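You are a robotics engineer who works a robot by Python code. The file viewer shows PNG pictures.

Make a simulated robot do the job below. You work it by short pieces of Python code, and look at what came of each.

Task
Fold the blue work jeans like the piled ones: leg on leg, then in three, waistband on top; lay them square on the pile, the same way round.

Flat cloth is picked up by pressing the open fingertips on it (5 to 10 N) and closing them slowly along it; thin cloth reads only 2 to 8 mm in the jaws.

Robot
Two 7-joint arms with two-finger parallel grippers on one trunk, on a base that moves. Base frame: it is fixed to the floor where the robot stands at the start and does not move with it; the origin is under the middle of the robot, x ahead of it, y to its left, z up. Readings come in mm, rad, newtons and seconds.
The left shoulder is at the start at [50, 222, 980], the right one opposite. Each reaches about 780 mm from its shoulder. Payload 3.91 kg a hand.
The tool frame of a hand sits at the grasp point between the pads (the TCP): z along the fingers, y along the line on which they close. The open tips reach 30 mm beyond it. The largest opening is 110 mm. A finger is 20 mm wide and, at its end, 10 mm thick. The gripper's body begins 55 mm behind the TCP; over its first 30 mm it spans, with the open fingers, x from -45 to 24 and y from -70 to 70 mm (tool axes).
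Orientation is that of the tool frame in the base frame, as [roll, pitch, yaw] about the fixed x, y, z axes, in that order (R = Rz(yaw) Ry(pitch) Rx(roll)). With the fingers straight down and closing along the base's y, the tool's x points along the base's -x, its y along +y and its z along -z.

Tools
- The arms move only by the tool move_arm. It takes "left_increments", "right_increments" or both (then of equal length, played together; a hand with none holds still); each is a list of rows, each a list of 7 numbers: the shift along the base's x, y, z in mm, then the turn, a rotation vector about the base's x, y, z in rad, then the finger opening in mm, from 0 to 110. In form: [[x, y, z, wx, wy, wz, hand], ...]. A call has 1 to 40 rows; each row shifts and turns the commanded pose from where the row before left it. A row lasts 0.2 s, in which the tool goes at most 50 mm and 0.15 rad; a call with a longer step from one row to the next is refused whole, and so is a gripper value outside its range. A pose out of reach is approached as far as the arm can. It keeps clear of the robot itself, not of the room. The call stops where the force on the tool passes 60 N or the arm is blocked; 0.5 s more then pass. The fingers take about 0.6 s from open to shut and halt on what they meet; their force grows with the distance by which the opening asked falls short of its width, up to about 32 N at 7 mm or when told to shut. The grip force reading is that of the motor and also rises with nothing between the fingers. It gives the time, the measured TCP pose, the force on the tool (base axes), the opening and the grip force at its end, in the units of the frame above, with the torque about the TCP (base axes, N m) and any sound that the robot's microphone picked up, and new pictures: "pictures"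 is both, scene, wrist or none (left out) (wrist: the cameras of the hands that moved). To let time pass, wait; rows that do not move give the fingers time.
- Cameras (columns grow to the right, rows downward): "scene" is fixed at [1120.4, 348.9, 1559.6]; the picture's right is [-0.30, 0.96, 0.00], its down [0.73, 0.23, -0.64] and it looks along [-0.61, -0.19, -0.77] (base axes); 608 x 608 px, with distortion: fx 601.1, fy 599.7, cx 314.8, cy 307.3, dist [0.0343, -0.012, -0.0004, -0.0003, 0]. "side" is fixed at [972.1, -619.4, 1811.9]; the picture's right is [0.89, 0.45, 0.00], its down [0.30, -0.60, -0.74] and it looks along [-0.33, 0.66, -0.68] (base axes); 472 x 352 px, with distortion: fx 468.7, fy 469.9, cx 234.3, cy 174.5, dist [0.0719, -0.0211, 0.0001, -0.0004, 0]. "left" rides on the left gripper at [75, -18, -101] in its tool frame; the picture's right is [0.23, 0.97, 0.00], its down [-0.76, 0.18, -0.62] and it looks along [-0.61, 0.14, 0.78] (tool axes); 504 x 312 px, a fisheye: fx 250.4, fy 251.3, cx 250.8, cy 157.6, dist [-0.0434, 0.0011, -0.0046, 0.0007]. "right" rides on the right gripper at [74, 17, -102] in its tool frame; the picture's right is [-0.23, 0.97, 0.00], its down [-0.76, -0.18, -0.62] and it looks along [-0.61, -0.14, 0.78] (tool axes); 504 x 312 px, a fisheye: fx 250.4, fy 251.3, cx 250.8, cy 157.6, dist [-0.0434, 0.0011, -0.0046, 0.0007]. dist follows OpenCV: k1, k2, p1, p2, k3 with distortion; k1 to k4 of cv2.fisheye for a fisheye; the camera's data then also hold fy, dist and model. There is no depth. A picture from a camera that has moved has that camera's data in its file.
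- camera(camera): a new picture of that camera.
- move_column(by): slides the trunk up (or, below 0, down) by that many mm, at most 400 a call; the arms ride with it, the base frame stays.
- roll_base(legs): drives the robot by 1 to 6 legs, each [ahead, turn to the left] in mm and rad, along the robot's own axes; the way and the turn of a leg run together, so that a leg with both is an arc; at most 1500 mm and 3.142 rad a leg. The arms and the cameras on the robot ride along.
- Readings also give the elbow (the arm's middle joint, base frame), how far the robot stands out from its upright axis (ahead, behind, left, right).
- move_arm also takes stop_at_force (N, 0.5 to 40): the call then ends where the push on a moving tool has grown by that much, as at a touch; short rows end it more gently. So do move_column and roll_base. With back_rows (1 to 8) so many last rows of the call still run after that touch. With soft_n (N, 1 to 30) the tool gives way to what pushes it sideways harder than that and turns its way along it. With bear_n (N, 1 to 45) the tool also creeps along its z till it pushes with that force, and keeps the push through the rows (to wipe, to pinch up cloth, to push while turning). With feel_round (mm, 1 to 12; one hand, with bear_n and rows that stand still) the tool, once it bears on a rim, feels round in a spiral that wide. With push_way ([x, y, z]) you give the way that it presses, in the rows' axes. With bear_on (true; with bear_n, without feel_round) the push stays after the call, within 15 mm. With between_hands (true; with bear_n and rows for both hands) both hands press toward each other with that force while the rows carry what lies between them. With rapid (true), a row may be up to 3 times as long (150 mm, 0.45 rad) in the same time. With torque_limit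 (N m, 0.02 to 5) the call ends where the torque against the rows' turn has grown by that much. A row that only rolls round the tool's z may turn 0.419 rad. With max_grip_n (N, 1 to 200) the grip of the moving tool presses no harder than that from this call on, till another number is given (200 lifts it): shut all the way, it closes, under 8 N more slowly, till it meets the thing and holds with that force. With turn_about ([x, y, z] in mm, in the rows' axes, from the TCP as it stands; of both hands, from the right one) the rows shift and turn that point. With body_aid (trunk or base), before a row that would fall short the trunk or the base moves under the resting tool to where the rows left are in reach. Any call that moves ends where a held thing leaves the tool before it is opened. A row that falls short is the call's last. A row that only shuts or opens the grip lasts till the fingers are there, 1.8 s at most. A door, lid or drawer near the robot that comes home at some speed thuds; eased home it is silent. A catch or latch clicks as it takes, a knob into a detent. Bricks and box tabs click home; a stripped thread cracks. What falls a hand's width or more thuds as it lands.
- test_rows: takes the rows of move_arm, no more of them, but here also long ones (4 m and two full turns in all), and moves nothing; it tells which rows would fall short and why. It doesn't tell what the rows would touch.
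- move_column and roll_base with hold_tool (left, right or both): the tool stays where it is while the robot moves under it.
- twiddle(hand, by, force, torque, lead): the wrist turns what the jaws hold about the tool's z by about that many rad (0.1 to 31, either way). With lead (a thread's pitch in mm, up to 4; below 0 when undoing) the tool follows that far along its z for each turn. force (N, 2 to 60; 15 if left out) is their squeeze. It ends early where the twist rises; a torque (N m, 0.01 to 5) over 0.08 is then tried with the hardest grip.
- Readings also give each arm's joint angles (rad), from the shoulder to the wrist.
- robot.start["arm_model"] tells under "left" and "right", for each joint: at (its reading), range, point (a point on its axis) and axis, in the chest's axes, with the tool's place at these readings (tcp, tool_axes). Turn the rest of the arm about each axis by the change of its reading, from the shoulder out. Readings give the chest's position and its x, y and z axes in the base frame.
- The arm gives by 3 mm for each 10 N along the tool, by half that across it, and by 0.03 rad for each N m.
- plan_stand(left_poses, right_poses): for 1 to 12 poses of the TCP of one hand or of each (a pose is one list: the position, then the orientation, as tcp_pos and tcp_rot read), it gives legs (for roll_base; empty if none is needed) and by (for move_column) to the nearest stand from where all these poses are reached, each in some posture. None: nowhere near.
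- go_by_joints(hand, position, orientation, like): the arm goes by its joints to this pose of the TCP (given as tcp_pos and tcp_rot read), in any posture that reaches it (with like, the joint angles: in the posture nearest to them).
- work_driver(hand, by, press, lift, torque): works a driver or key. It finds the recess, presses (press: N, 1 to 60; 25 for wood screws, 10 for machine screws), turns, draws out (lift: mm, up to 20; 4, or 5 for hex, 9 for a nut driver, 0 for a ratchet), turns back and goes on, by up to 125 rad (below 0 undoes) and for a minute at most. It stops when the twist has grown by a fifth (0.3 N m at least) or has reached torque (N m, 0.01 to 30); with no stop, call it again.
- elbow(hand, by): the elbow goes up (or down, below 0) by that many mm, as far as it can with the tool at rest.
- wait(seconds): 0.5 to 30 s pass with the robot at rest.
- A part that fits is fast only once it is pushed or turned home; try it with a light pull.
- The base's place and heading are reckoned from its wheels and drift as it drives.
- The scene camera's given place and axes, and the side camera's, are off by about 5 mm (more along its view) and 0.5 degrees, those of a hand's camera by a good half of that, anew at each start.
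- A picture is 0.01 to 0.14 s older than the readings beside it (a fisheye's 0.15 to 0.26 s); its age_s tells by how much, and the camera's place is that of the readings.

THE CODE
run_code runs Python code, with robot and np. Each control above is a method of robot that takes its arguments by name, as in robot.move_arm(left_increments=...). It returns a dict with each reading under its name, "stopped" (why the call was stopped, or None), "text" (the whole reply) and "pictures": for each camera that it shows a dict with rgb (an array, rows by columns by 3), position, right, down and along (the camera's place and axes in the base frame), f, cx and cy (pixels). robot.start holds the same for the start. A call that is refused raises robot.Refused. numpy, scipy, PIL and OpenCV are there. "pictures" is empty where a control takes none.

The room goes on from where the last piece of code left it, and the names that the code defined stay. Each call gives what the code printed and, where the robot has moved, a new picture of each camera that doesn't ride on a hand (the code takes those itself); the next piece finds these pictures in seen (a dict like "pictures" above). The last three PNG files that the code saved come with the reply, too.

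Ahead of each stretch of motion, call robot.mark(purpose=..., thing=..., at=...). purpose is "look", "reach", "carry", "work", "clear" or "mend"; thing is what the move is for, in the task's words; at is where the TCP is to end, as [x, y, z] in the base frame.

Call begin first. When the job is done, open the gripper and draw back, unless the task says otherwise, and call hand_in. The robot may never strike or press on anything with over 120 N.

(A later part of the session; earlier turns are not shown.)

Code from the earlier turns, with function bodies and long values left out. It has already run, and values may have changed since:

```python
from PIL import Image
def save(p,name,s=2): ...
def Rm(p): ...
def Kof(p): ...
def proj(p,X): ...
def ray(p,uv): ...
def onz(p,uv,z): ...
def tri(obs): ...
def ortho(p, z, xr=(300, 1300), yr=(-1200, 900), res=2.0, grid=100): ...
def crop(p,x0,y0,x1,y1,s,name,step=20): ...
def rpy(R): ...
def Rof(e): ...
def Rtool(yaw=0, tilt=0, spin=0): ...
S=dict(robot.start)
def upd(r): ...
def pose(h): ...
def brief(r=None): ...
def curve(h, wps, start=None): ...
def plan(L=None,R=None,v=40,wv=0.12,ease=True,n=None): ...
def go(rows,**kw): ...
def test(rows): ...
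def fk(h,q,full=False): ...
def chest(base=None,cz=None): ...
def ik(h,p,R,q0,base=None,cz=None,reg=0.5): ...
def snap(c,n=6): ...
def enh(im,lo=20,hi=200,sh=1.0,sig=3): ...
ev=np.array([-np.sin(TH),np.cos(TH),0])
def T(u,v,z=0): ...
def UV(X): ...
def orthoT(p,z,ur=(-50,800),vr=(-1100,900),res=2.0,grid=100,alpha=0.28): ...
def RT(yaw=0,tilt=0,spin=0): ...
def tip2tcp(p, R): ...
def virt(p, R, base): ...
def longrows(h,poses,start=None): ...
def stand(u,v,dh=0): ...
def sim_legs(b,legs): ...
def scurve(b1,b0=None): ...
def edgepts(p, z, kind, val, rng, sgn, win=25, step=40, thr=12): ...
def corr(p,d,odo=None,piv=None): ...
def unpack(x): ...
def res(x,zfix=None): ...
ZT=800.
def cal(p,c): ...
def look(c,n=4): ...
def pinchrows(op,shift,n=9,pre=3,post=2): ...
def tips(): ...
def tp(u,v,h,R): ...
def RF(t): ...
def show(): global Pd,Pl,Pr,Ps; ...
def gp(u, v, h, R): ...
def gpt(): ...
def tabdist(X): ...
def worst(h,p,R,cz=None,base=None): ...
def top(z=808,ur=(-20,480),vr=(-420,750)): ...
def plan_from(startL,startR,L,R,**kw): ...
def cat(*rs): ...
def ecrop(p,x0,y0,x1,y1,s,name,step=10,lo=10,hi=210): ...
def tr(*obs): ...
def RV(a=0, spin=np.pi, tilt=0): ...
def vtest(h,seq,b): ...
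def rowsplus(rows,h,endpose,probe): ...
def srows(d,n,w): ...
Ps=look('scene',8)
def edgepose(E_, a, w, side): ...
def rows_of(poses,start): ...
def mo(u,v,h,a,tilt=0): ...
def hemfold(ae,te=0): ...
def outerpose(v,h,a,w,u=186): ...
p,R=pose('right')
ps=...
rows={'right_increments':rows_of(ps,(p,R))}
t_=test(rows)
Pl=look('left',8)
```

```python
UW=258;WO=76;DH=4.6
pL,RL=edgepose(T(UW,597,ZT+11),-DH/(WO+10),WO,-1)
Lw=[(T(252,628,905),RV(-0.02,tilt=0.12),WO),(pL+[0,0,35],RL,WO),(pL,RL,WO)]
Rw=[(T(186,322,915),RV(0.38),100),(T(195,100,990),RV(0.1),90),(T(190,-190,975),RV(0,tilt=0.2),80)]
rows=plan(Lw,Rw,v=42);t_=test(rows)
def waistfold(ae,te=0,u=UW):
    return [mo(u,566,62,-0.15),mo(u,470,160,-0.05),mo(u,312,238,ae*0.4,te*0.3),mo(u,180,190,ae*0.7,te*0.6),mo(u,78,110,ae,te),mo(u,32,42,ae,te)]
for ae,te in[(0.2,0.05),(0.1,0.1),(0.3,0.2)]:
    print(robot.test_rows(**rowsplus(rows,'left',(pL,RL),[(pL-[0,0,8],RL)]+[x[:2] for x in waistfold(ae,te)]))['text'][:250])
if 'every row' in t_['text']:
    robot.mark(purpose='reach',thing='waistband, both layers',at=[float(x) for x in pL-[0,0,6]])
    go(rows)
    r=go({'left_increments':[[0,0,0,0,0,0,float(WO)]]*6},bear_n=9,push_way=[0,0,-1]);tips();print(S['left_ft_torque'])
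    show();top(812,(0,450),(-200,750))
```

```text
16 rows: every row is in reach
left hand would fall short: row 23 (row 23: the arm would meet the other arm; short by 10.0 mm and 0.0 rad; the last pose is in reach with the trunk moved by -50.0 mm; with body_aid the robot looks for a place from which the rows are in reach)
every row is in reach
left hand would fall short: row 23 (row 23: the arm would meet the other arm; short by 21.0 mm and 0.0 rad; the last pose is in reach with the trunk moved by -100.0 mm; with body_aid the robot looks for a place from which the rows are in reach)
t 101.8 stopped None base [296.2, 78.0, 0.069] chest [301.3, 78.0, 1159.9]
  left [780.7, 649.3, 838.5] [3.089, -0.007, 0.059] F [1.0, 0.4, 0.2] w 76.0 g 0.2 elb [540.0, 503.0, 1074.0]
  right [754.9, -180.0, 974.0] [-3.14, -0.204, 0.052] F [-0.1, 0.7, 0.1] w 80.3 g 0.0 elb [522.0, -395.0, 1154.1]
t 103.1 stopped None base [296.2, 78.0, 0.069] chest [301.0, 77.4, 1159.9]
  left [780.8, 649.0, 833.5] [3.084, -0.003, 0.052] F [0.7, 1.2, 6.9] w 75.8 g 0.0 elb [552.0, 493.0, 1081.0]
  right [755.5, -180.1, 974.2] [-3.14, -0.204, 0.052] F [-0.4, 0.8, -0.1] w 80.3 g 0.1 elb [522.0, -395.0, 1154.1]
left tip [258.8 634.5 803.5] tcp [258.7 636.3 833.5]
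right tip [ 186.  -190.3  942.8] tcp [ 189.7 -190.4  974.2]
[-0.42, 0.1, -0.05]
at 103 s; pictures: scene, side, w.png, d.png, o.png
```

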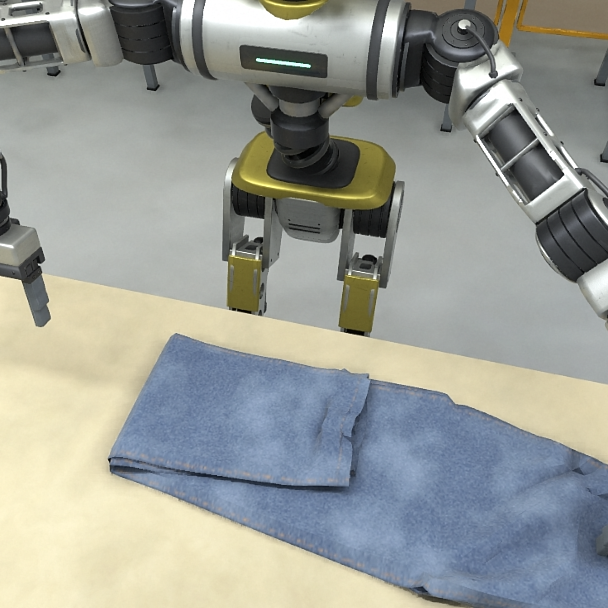

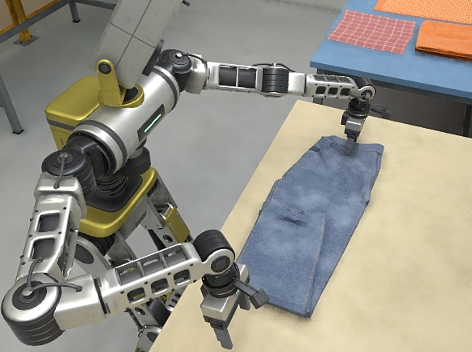

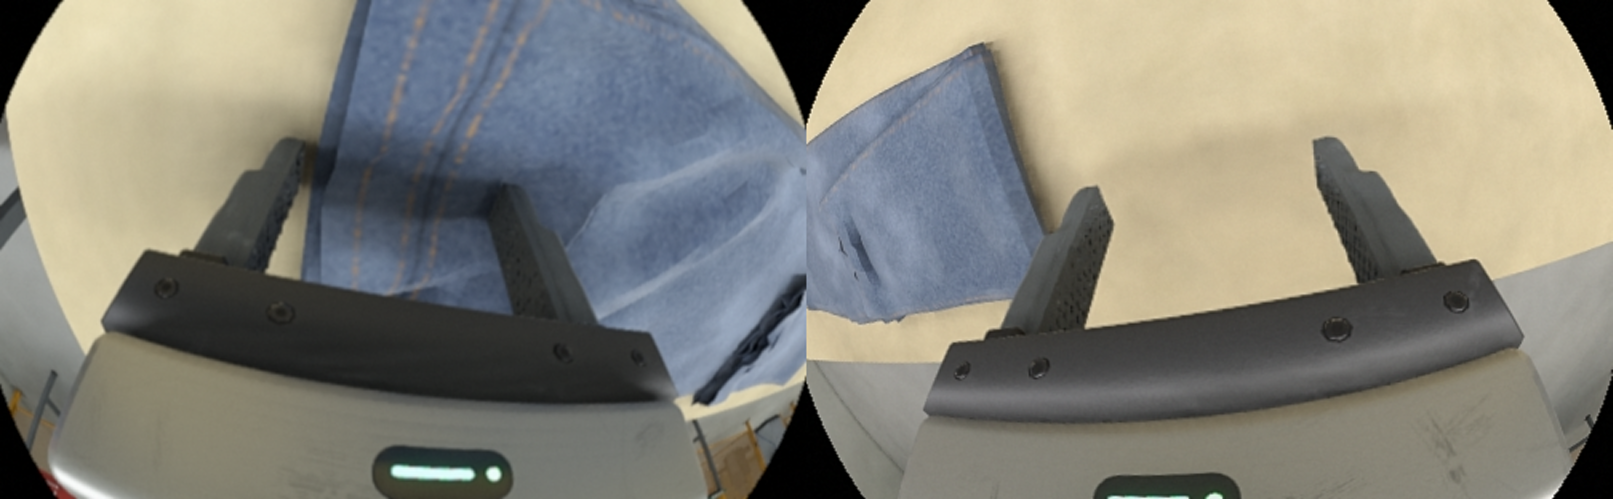

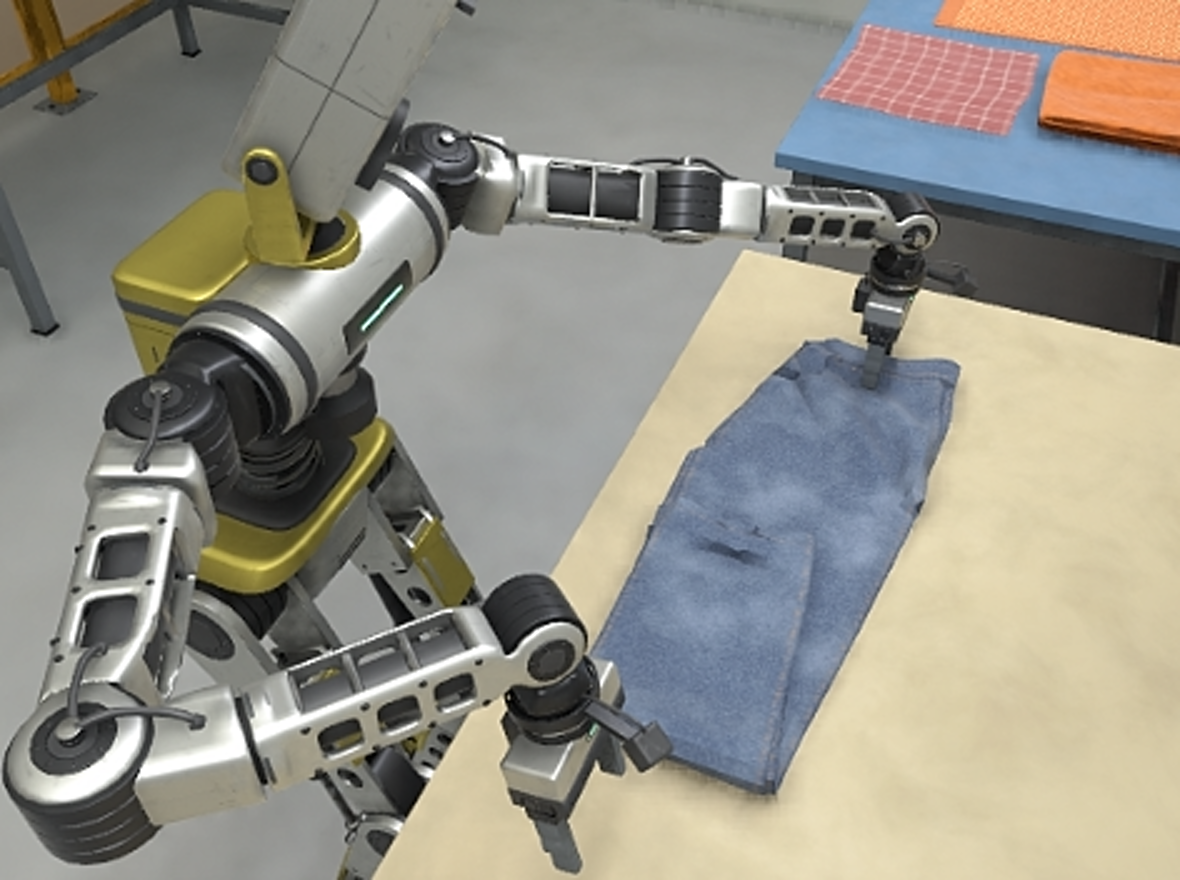

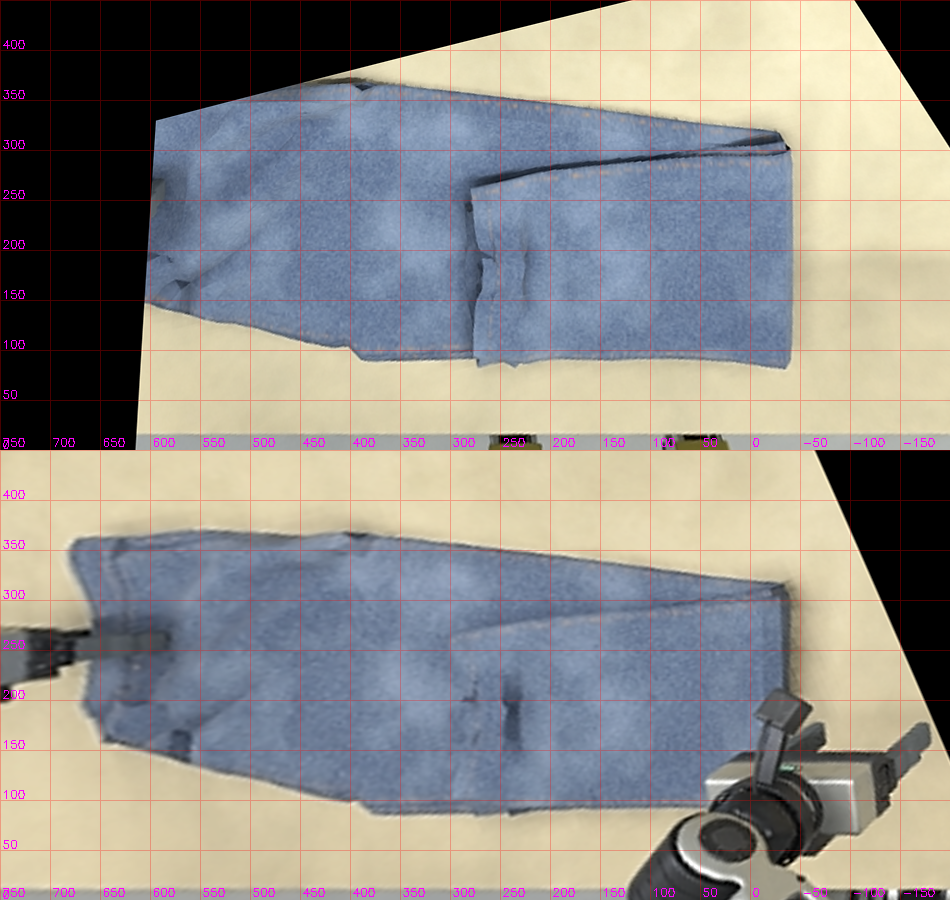

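```python
p,R=pose('left');yv=R[:,1]*np.sign(R[:,1]@ev);E0=p+30*R[:,2]-yv*WO/2;print(UV(E0))
start=edgepose(E0,-DH/(WO+10),WO,-1)
ps=[edgepose(E0,-6.0/(WO+10),WO,-1)+(WO,)]*2
ws=[70,64,58,52,45,38,31,24,17]
ps+=[edgepose(E0,-min(6.0/(w+10),0.19),w,-1)+(w,) for w in ws]
ps+=[ps[-1][:2]+(w,) for w in(9,0,0)]
robot.mark(purpose='work',thing='pinch up the waistband, both layers',at=[float(x) for x in ps[-1][0]])
r=go({'left_increments':rows_of(ps,start)},bear_n=9,push_way=[0,0,-1]);tips();print(S['left_ft_torque'])
show();Pl=look('left',6)
Image.fromarray(enh(orthoT(Pl,803,(140,360),(500,740),0.3,20,0.15),10,210,0.5,4)).save('o.png')
```

```text
[258.7299 596.5936 805.7372]
t 106.7 stopped None base [296.2, 78.0, 0.069] chest [300.7, 77.3, 1159.9]
  left [782.1, 624.2, 833.8] [2.95, -0.005, 0.058] F [0.6, 1.7, 10.0] w 11.9 g 31.7 elb [559.0, 487.0, 1086.0]
  right [755.2, -180.2, 974.5] [-3.14, -0.204, 0.051] F [-0.6, -0.4, -0.1] w 80.3 g 0.1 elb [522.0, -395.0, 1154.1]
left tip [258.8 605.7 804.3] tcp [258.7 611.4 833.8]
right tip [ 185.7 -190.4  943.1] tcp [ 189.4 -190.4  974.5]
[-0.31, 0.01, -0.11]
at 107 s; pictures: scene, side, w.png, d.png, o.png
```

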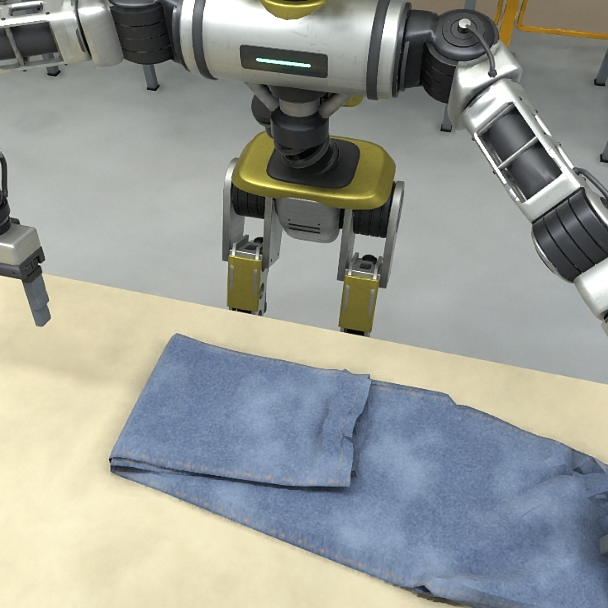

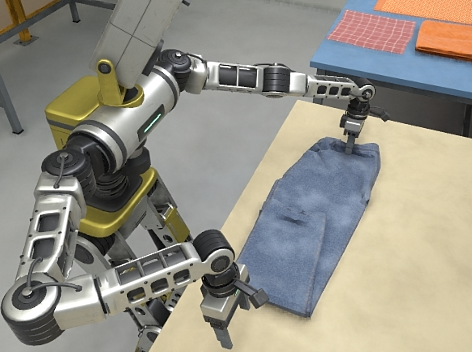

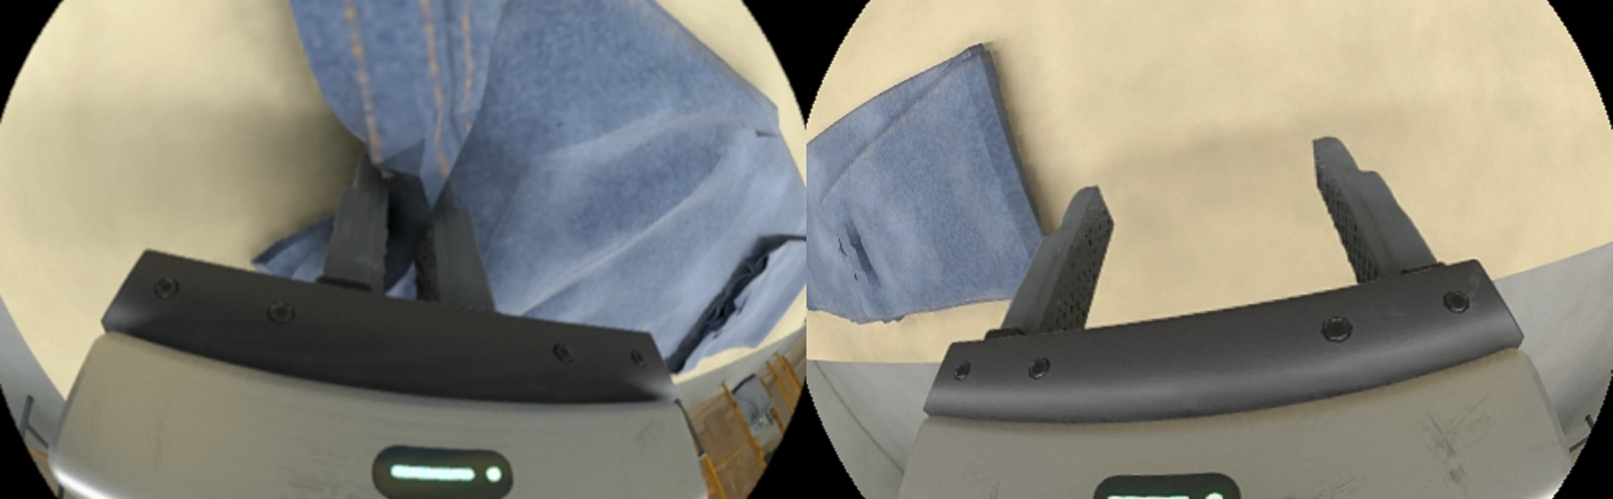

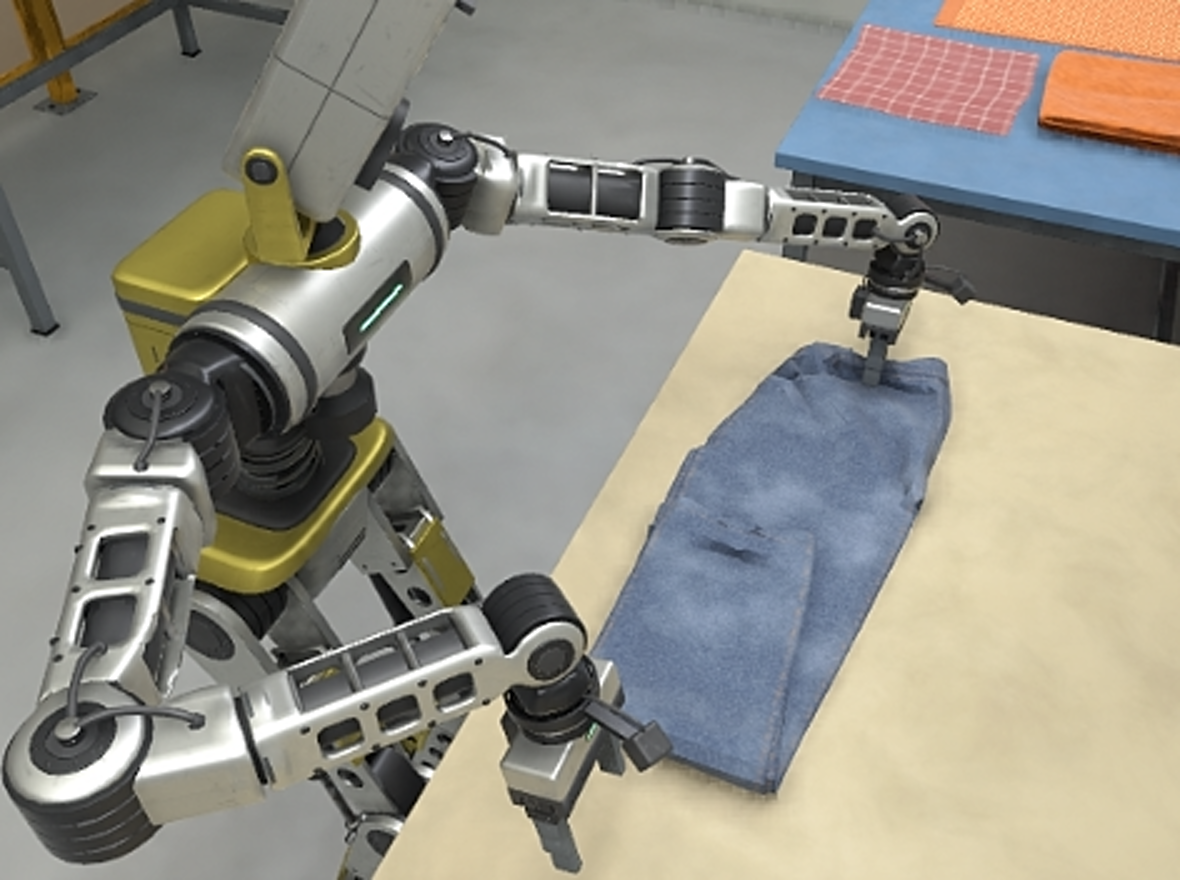

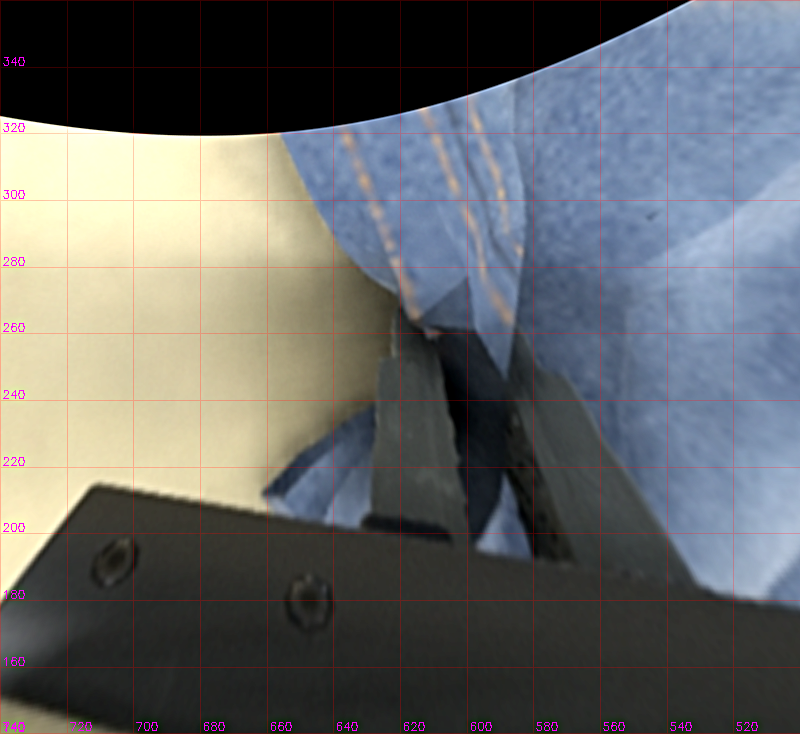

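```python
WF=waistfold(0.2,0.06);WF[-1]=mo(UW,27,44,0.2,0.06)
Rw=[(T(186,-210,975),RV(0,tilt=0.2),80),(T(178,-240,975),RV(0,tilt=0.2),80),(T(170,-270,975),RV(0,tilt=0.2),80)]
rows=plan(WF[:3],Rw,v=32)
full=cat(rows,plan_from(WF[2],Rw[2],WF[3:],[Rw[2]]*3,v=32));t_=test(full)
if 'every row' in t_['text']:
    robot.mark(purpose='work',thing='fold the waist third over the hems',at=[float(x) for x in WF[-1][0]])
    go(rows);tips();show();save(Ps,'s.png',1.6)
```

```text
27 rows: every row is in reach
t 110.0 stopped None base [296.2, 78.0, 0.069] chest [301.5, 78.1, 1159.4]
  left [796.0, 322.5, 1063.3] [-3.063, -0.012, 0.054] F [0.8, 0.8, -1.4] w 11.2 g 29.1 elb [572.0, 482.0, 1195.0]
  right [740.2, -260.3, 974.7] [-3.142, -0.195, 0.052] F [0.2, -0.7, 0.2] w 80.3 g 0.2 elb [463.0, -423.0, 1156.0]
left tip [ 257.   311.8 1033.4] tcp [ 256.7  309.4 1063.3]
right tip [ 166.2 -269.7  943.3] tcp [ 170.2 -269.6  974.7]
at 111 s; pictures: scene, side, w.png, d.png, s.png
```

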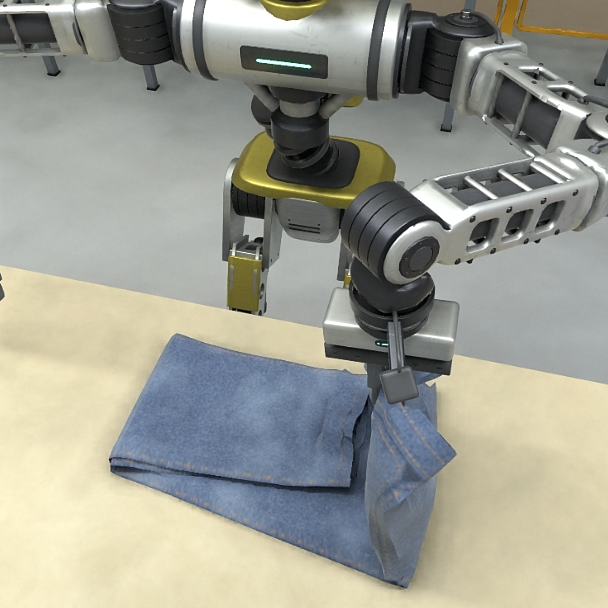

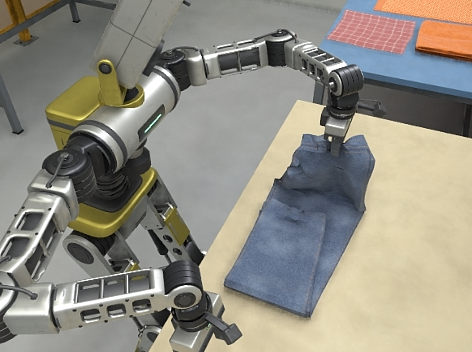

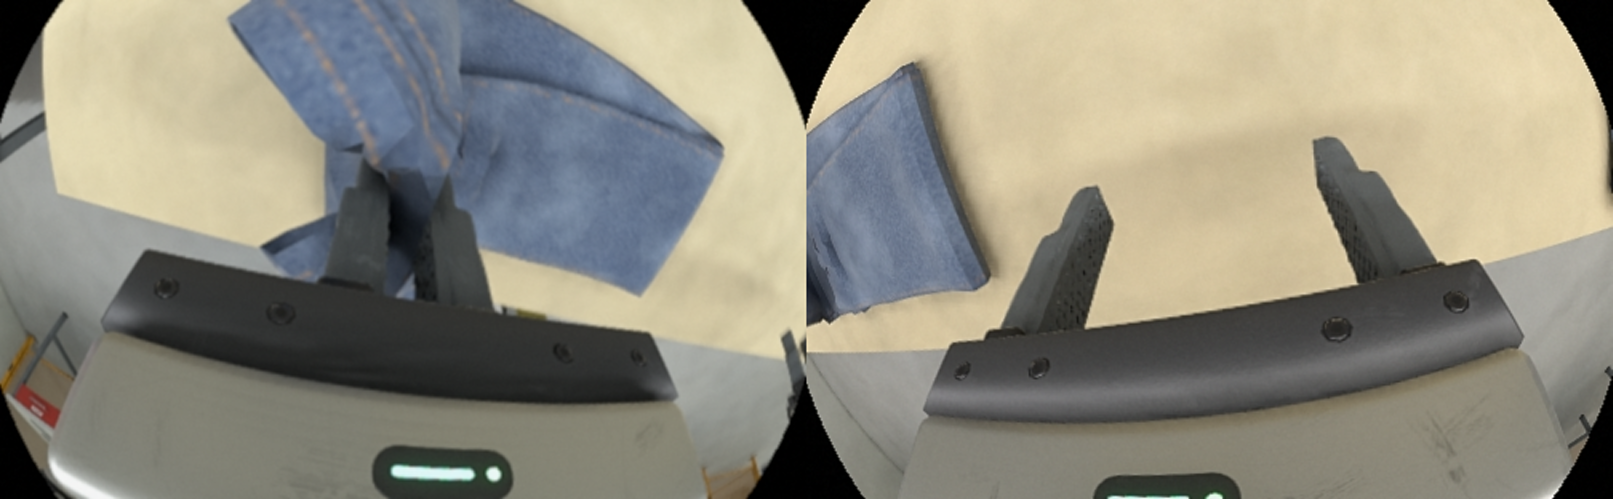

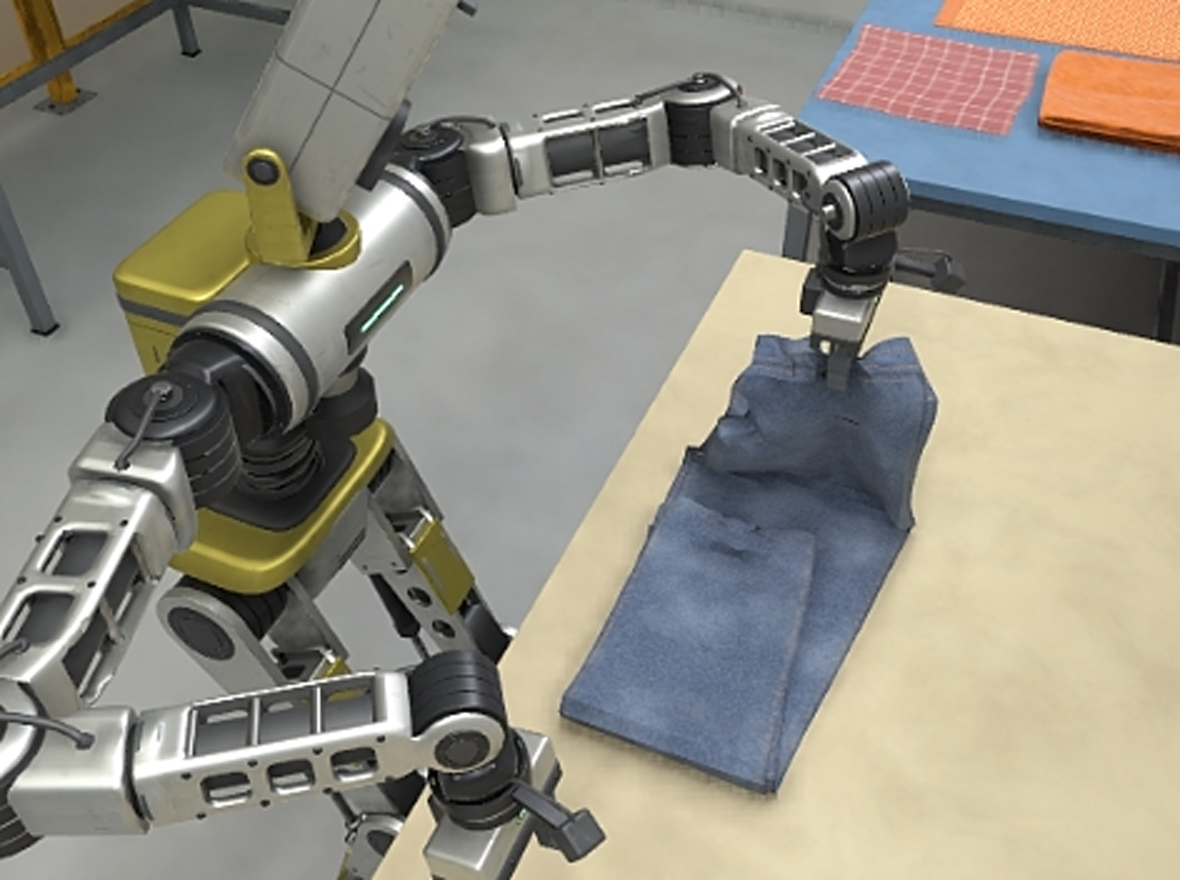

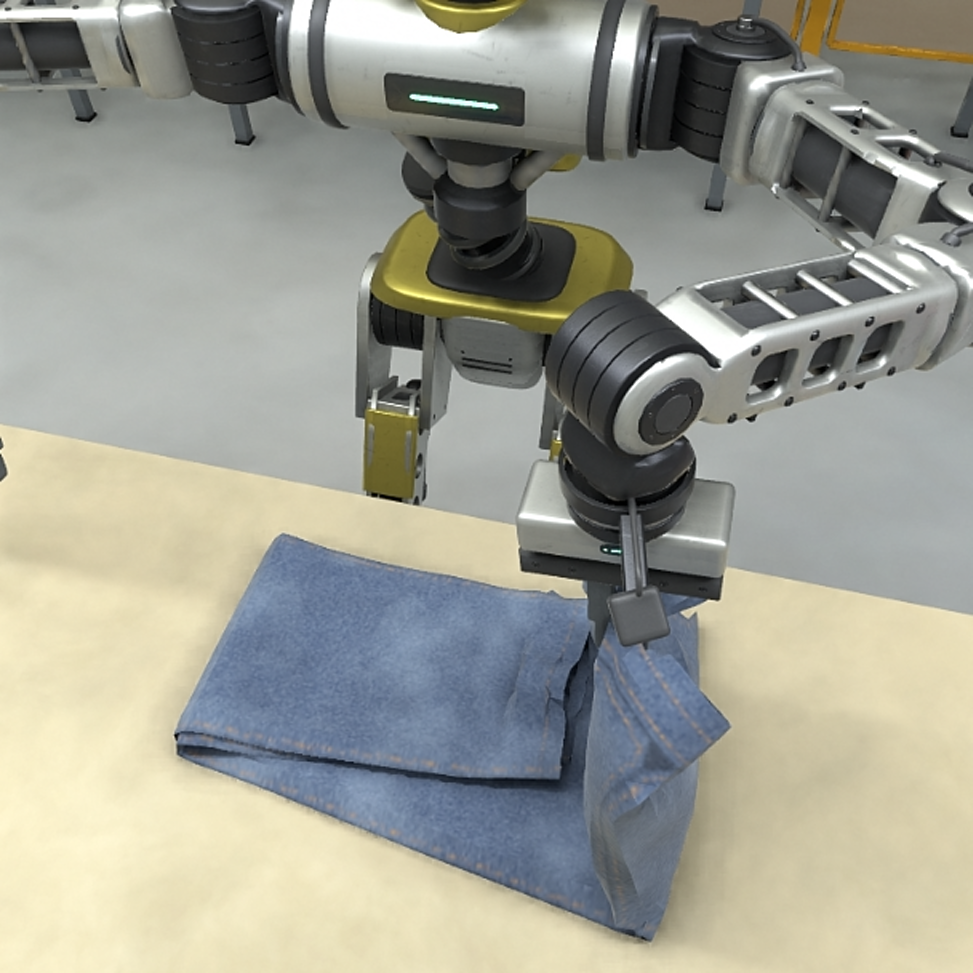

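```python
rows=plan(L=WF[3:5]+[mo(UW,32,46,0.2,0.06)],v=30);t_=test(rows)
if 'every row' in t_['text']:
    go(rows);tips();show();top(820,(0,450),(-200,450));print(S['left_joint angles'])
```

```text
13 rows: every row is in reach
t 113.8 stopped None base [296.2, 78.0, 0.069] chest [301.5, 78.0, 1159.4]
  left [811.0, 40.3, 874.9] [-2.941, -0.063, 0.037] F [-0.3, 1.4, 1.1] w 11.0 g 29.0 elb [618.0, 220.0, 1110.0]
  right [740.4, -260.1, 974.7] [-3.142, -0.195, 0.052] F [0.1, -0.9, 0.1] w 80.3 g 0.0 elb [464.0, -422.0, 1157.0]
left tip [248.7  32.9 844.9] tcp [256.8  26.8 874.9]
right tip [ 166.4 -269.5  943.3] tcp [ 170.4 -269.5  974.7]
[1.401, -0.281, -1.688, 0.717, -1.791, 1.538, 1.005]
at 114 s; pictures: scene, side, w.png, d.png, o.png
```

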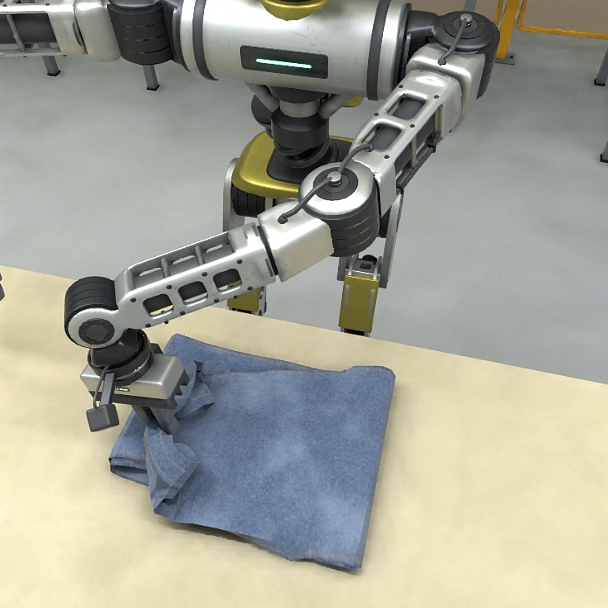

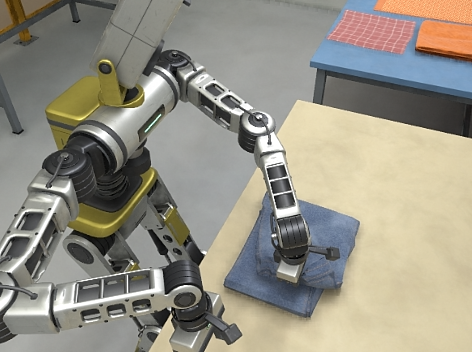

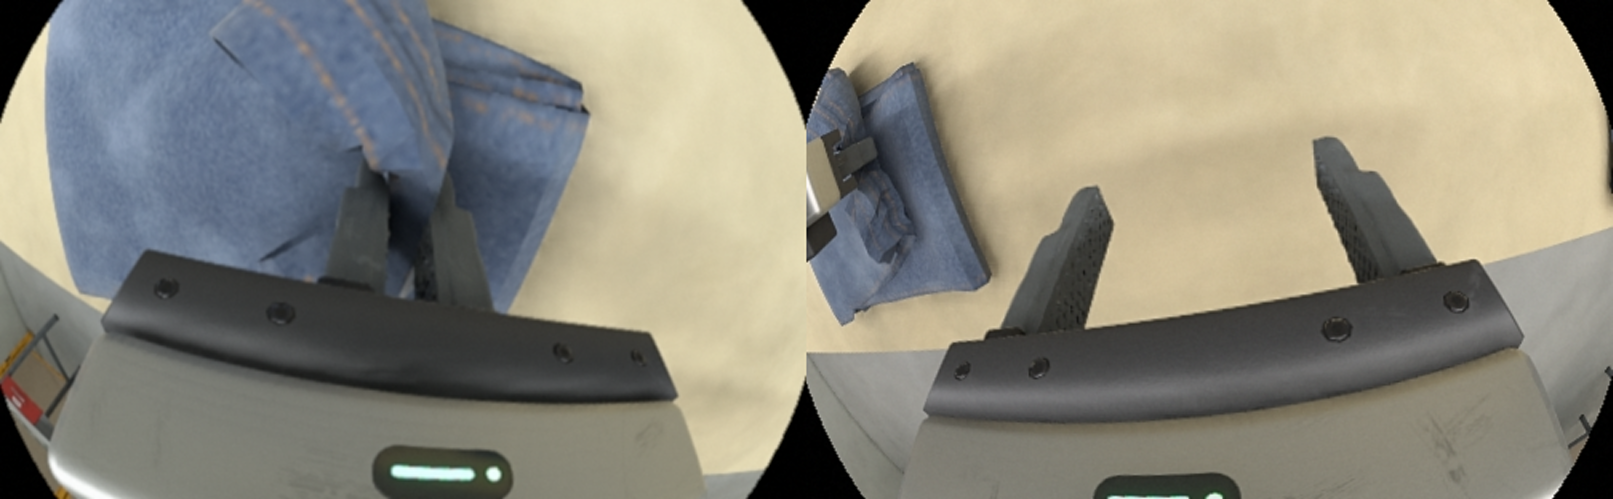

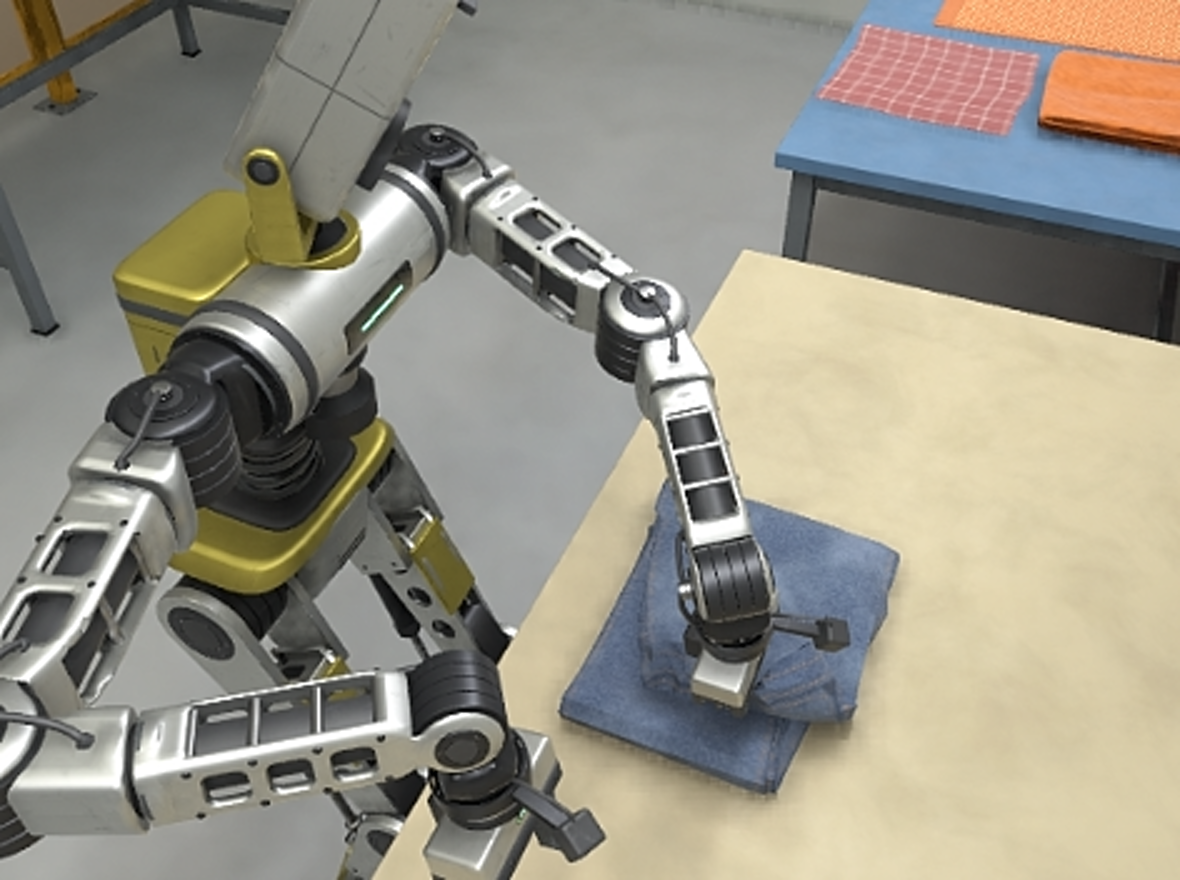

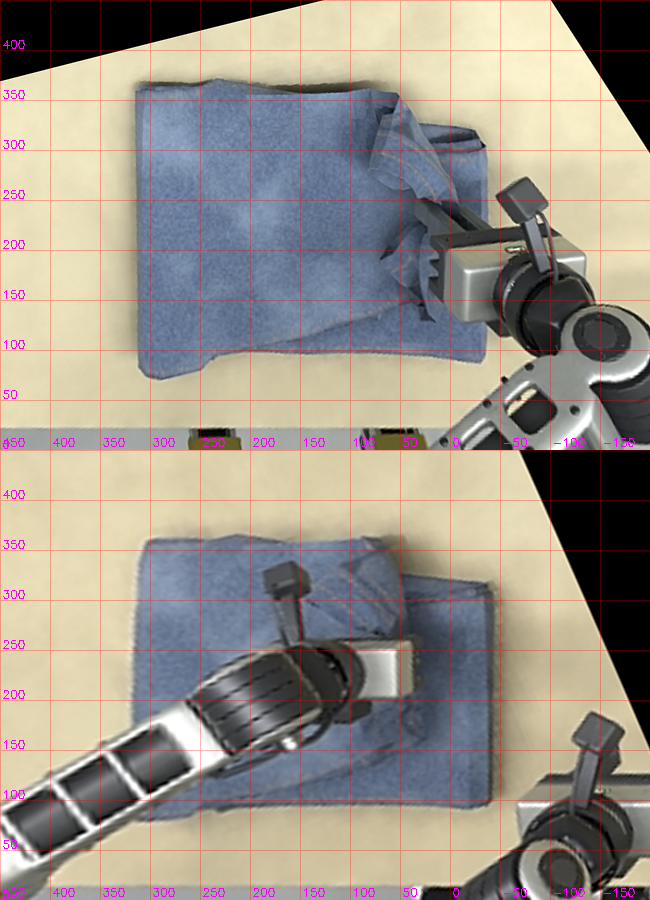

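```python
p,R=pose('left')
def outerL(v,h,a,w,u=256): return edgepose(T(u,v,ZT+h),a,w,1)+(w,)
ps=[mo(257,24,40,0.19,0.04),mo(256,17,36,0.17,0.0)]
ps+=[outerL(22,36,0.12,30),outerL(20,35,0.05,52),outerL(17,34,-0.02,74),outerL(10,33,-0.09,94),outerL(-2,31,-0.16,100),
     outerL(-15,29,-0.22,100),outerL(-28,27,-0.28,100),outerL(-40,26,-0.34,100),outerL(-50,26,-0.39,100)]
rows={'left_increments':rows_of(ps,(p,R))};t_=test(rows)
if 'every row' in t_['text']:
    go({'left_increments':rows['left_increments'][:2]})
    robot.mark(purpose='work',thing='let go of the waistband and smooth it flat',at=[float(x) for x in ps[-1][0]])
    go({'left_increments':rows['left_increments'][2:]});tips();show();top(820,(0,450),(-200,450))
```

```text
11 rows: every row is in reach
t 114.7 stopped None base [296.2, 78.0, 0.069] chest [301.4, 78.1, 1159.4]
  left [810.9, 25.1, 865.2] [-2.967, -0.002, 0.056] F [1.3, 3.2, -0.8] w 11.0 g 29.1 elb [604.0, 185.0, 1104.0]
  right [740.4, -260.1, 974.7] [3.14, -0.195, 0.052] F [0.2, -1.2, 0.4] w 80.3 g 0.0 elb [463.0, -422.0, 1157.0]
t 117.0 stopped None base [296.2, 78.0, 0.069] chest [301.3, 77.8, 1159.4]
  left [816.7, -72.4, 873.4] [2.759, 0.003, 0.054] F [1.0, 1.8, 1.3] w 100.3 g 0.4 elb [605.0, 194.0, 1089.0]
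  right [740.2, -260.3, 974.7] [-3.142, -0.195, 0.052] F [-0.1, -1.2, 0.3] w 80.3 g 0.1 elb [463.0, -422.0, 1157.0]
left tip [256.5 -97.2 845.6] tcp [256.5 -86.  873.4]
right tip [ 166.2 -269.7  943.3] tcp [ 170.2 -269.6  974.7]
at 117 s; pictures: scene, side, w.png, d.png, o.png
```

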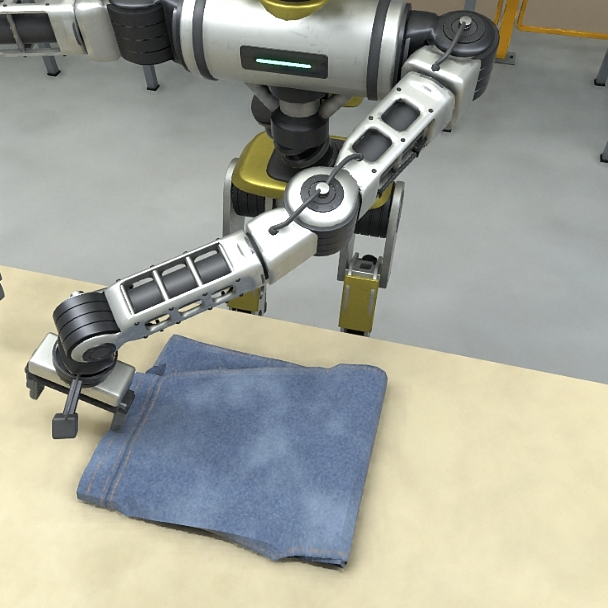

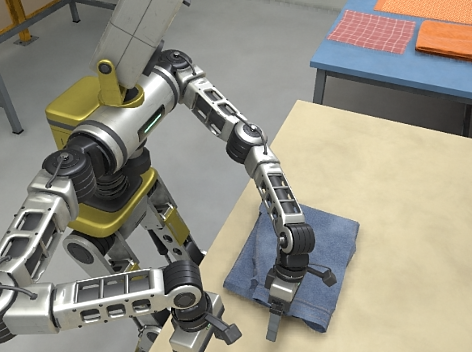

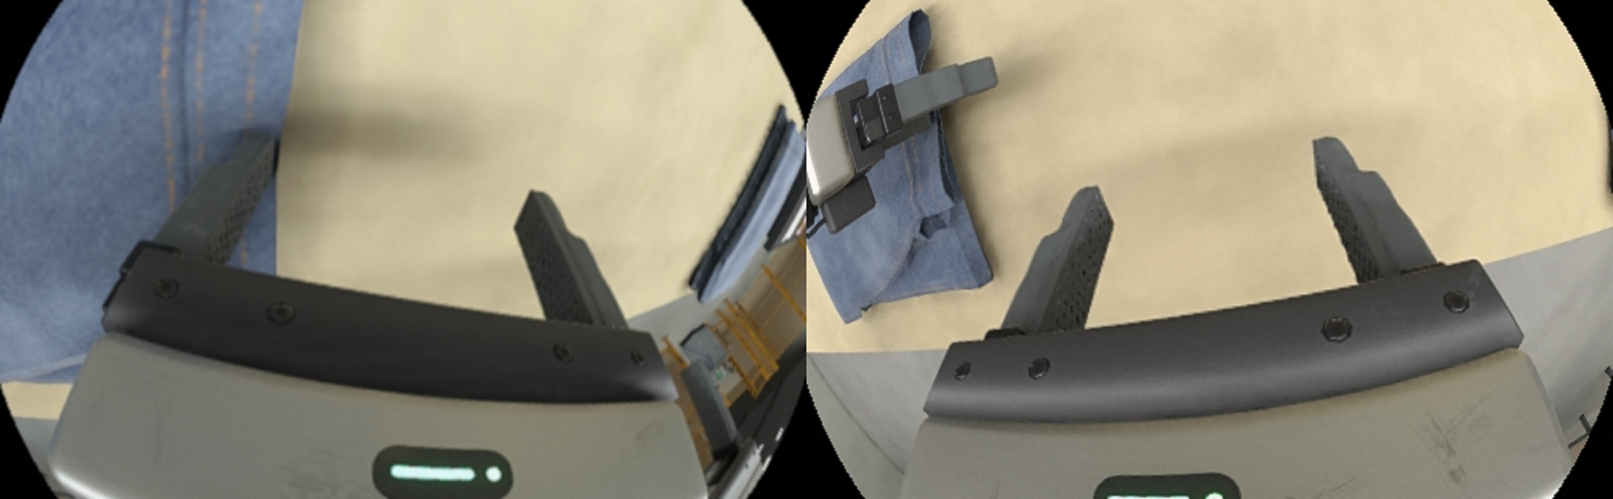

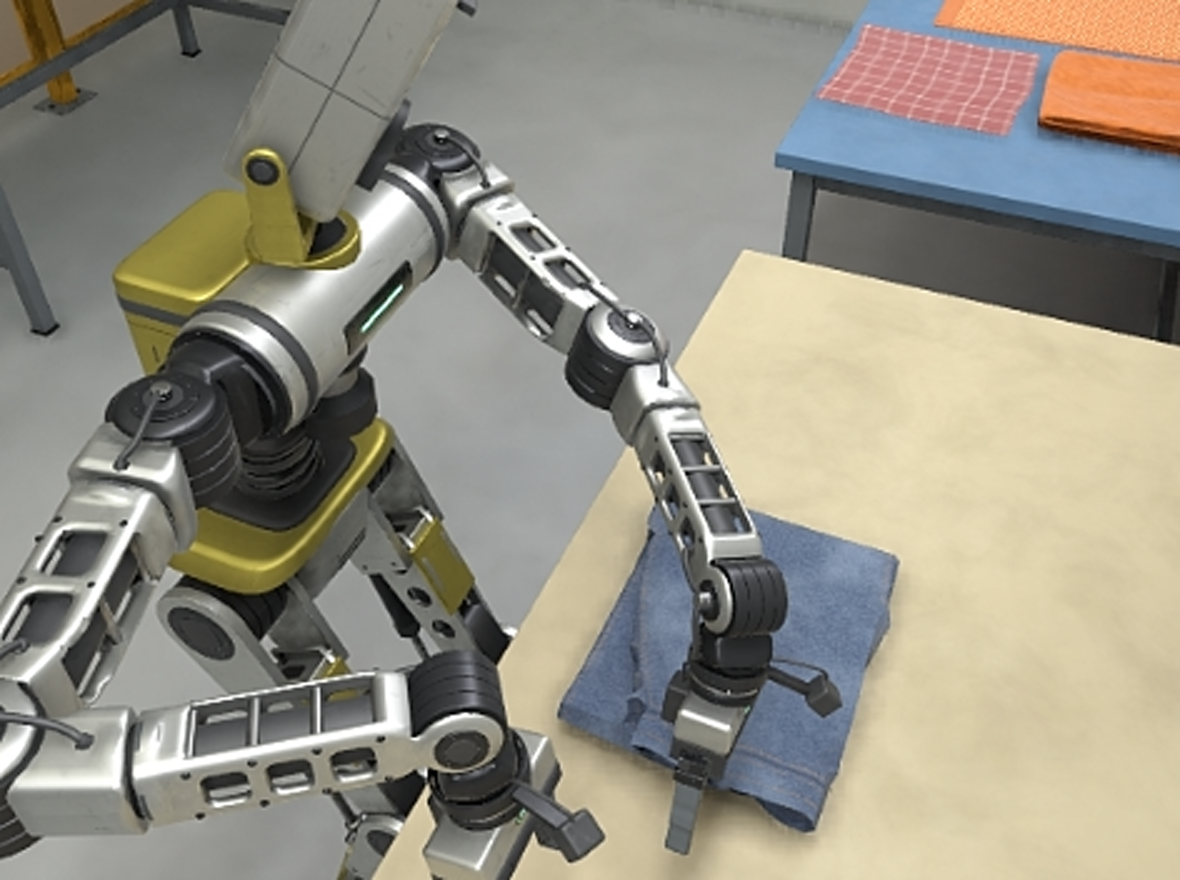

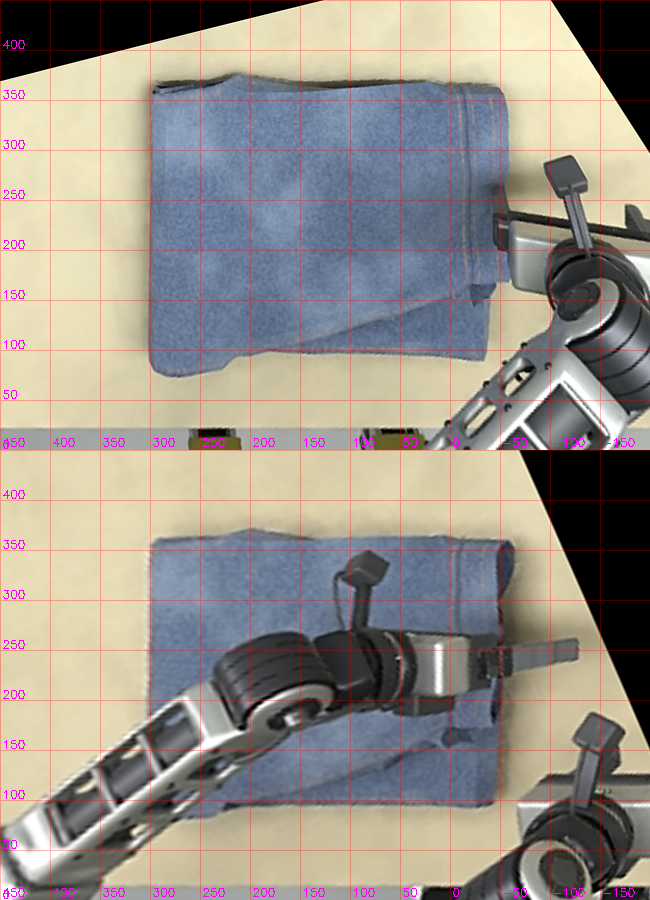

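```python
C0=np.array([222.,125]);C1=np.array([108.,92])
PL0=np.array([235.,203]);PR0=np.array([130.,8])
SPL=np.pi-0.75;SPR=np.pi-0.6
def slide(s):
    a=s*np.pi/2;M=np.array([[np.cos(a),-np.sin(a)],[np.sin(a),np.cos(a)]]);c=C0+(C1-C0)*(0.5*s+0.5*s*s)
    return c+M@(PL0-C0),c+M@(PR0-C0),a
def slideposes(ss,hl=16,hr=11):
    L=[];R_=[]
    for s in ss:
        l,r_,a=slide(s);L.append((T(*l,ZT+hl+30),RT(0,0,SPL+a),0));R_.append((T(*r_,ZT+hr+30),RT(0,0,SPR+a),0))
    return L,R_
print([np.round(x).tolist() for x in slide(1)[:2]])
Lw=[(T(256,-75,915),RV(-0.3),70),(T(245,80,945),RT(0,0,np.pi-0.4),0),(T(*PL0,890),RT(0,0,SPL),0)]
Rw=[(T(165,-265,970),RV(0,tilt=0.17),60),(T(145,-130,945),RT(0,0.08,np.pi-0.3),0),(T(*PR0,885),RT(0,0,SPR),0)]
rows=plan(Lw,Rw,v=38)
sl,sr=slideposes(np.linspace(0,1,9))
full={'left_increments':rows['left_increments']+rows_of(sl,Lw[-1][:2]),'right_increments':rows['right_increments']+rows_of(sr,Rw[-1][:2])}
t_=test(full)
Pr=look('right',8);Pd=look('side',10);Ps=look('scene',8)
ecrop(Pr,0,0,160,220,4.5,'a.png');ecrop(Ps,60,320,230,540,4.5,'b.png')
```

```text
[[30.0, 105.0], [225.0, -0.0]]
20 rows: every row is in reach
at 117 s; pictures: scene, side, a.png, b.png
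```

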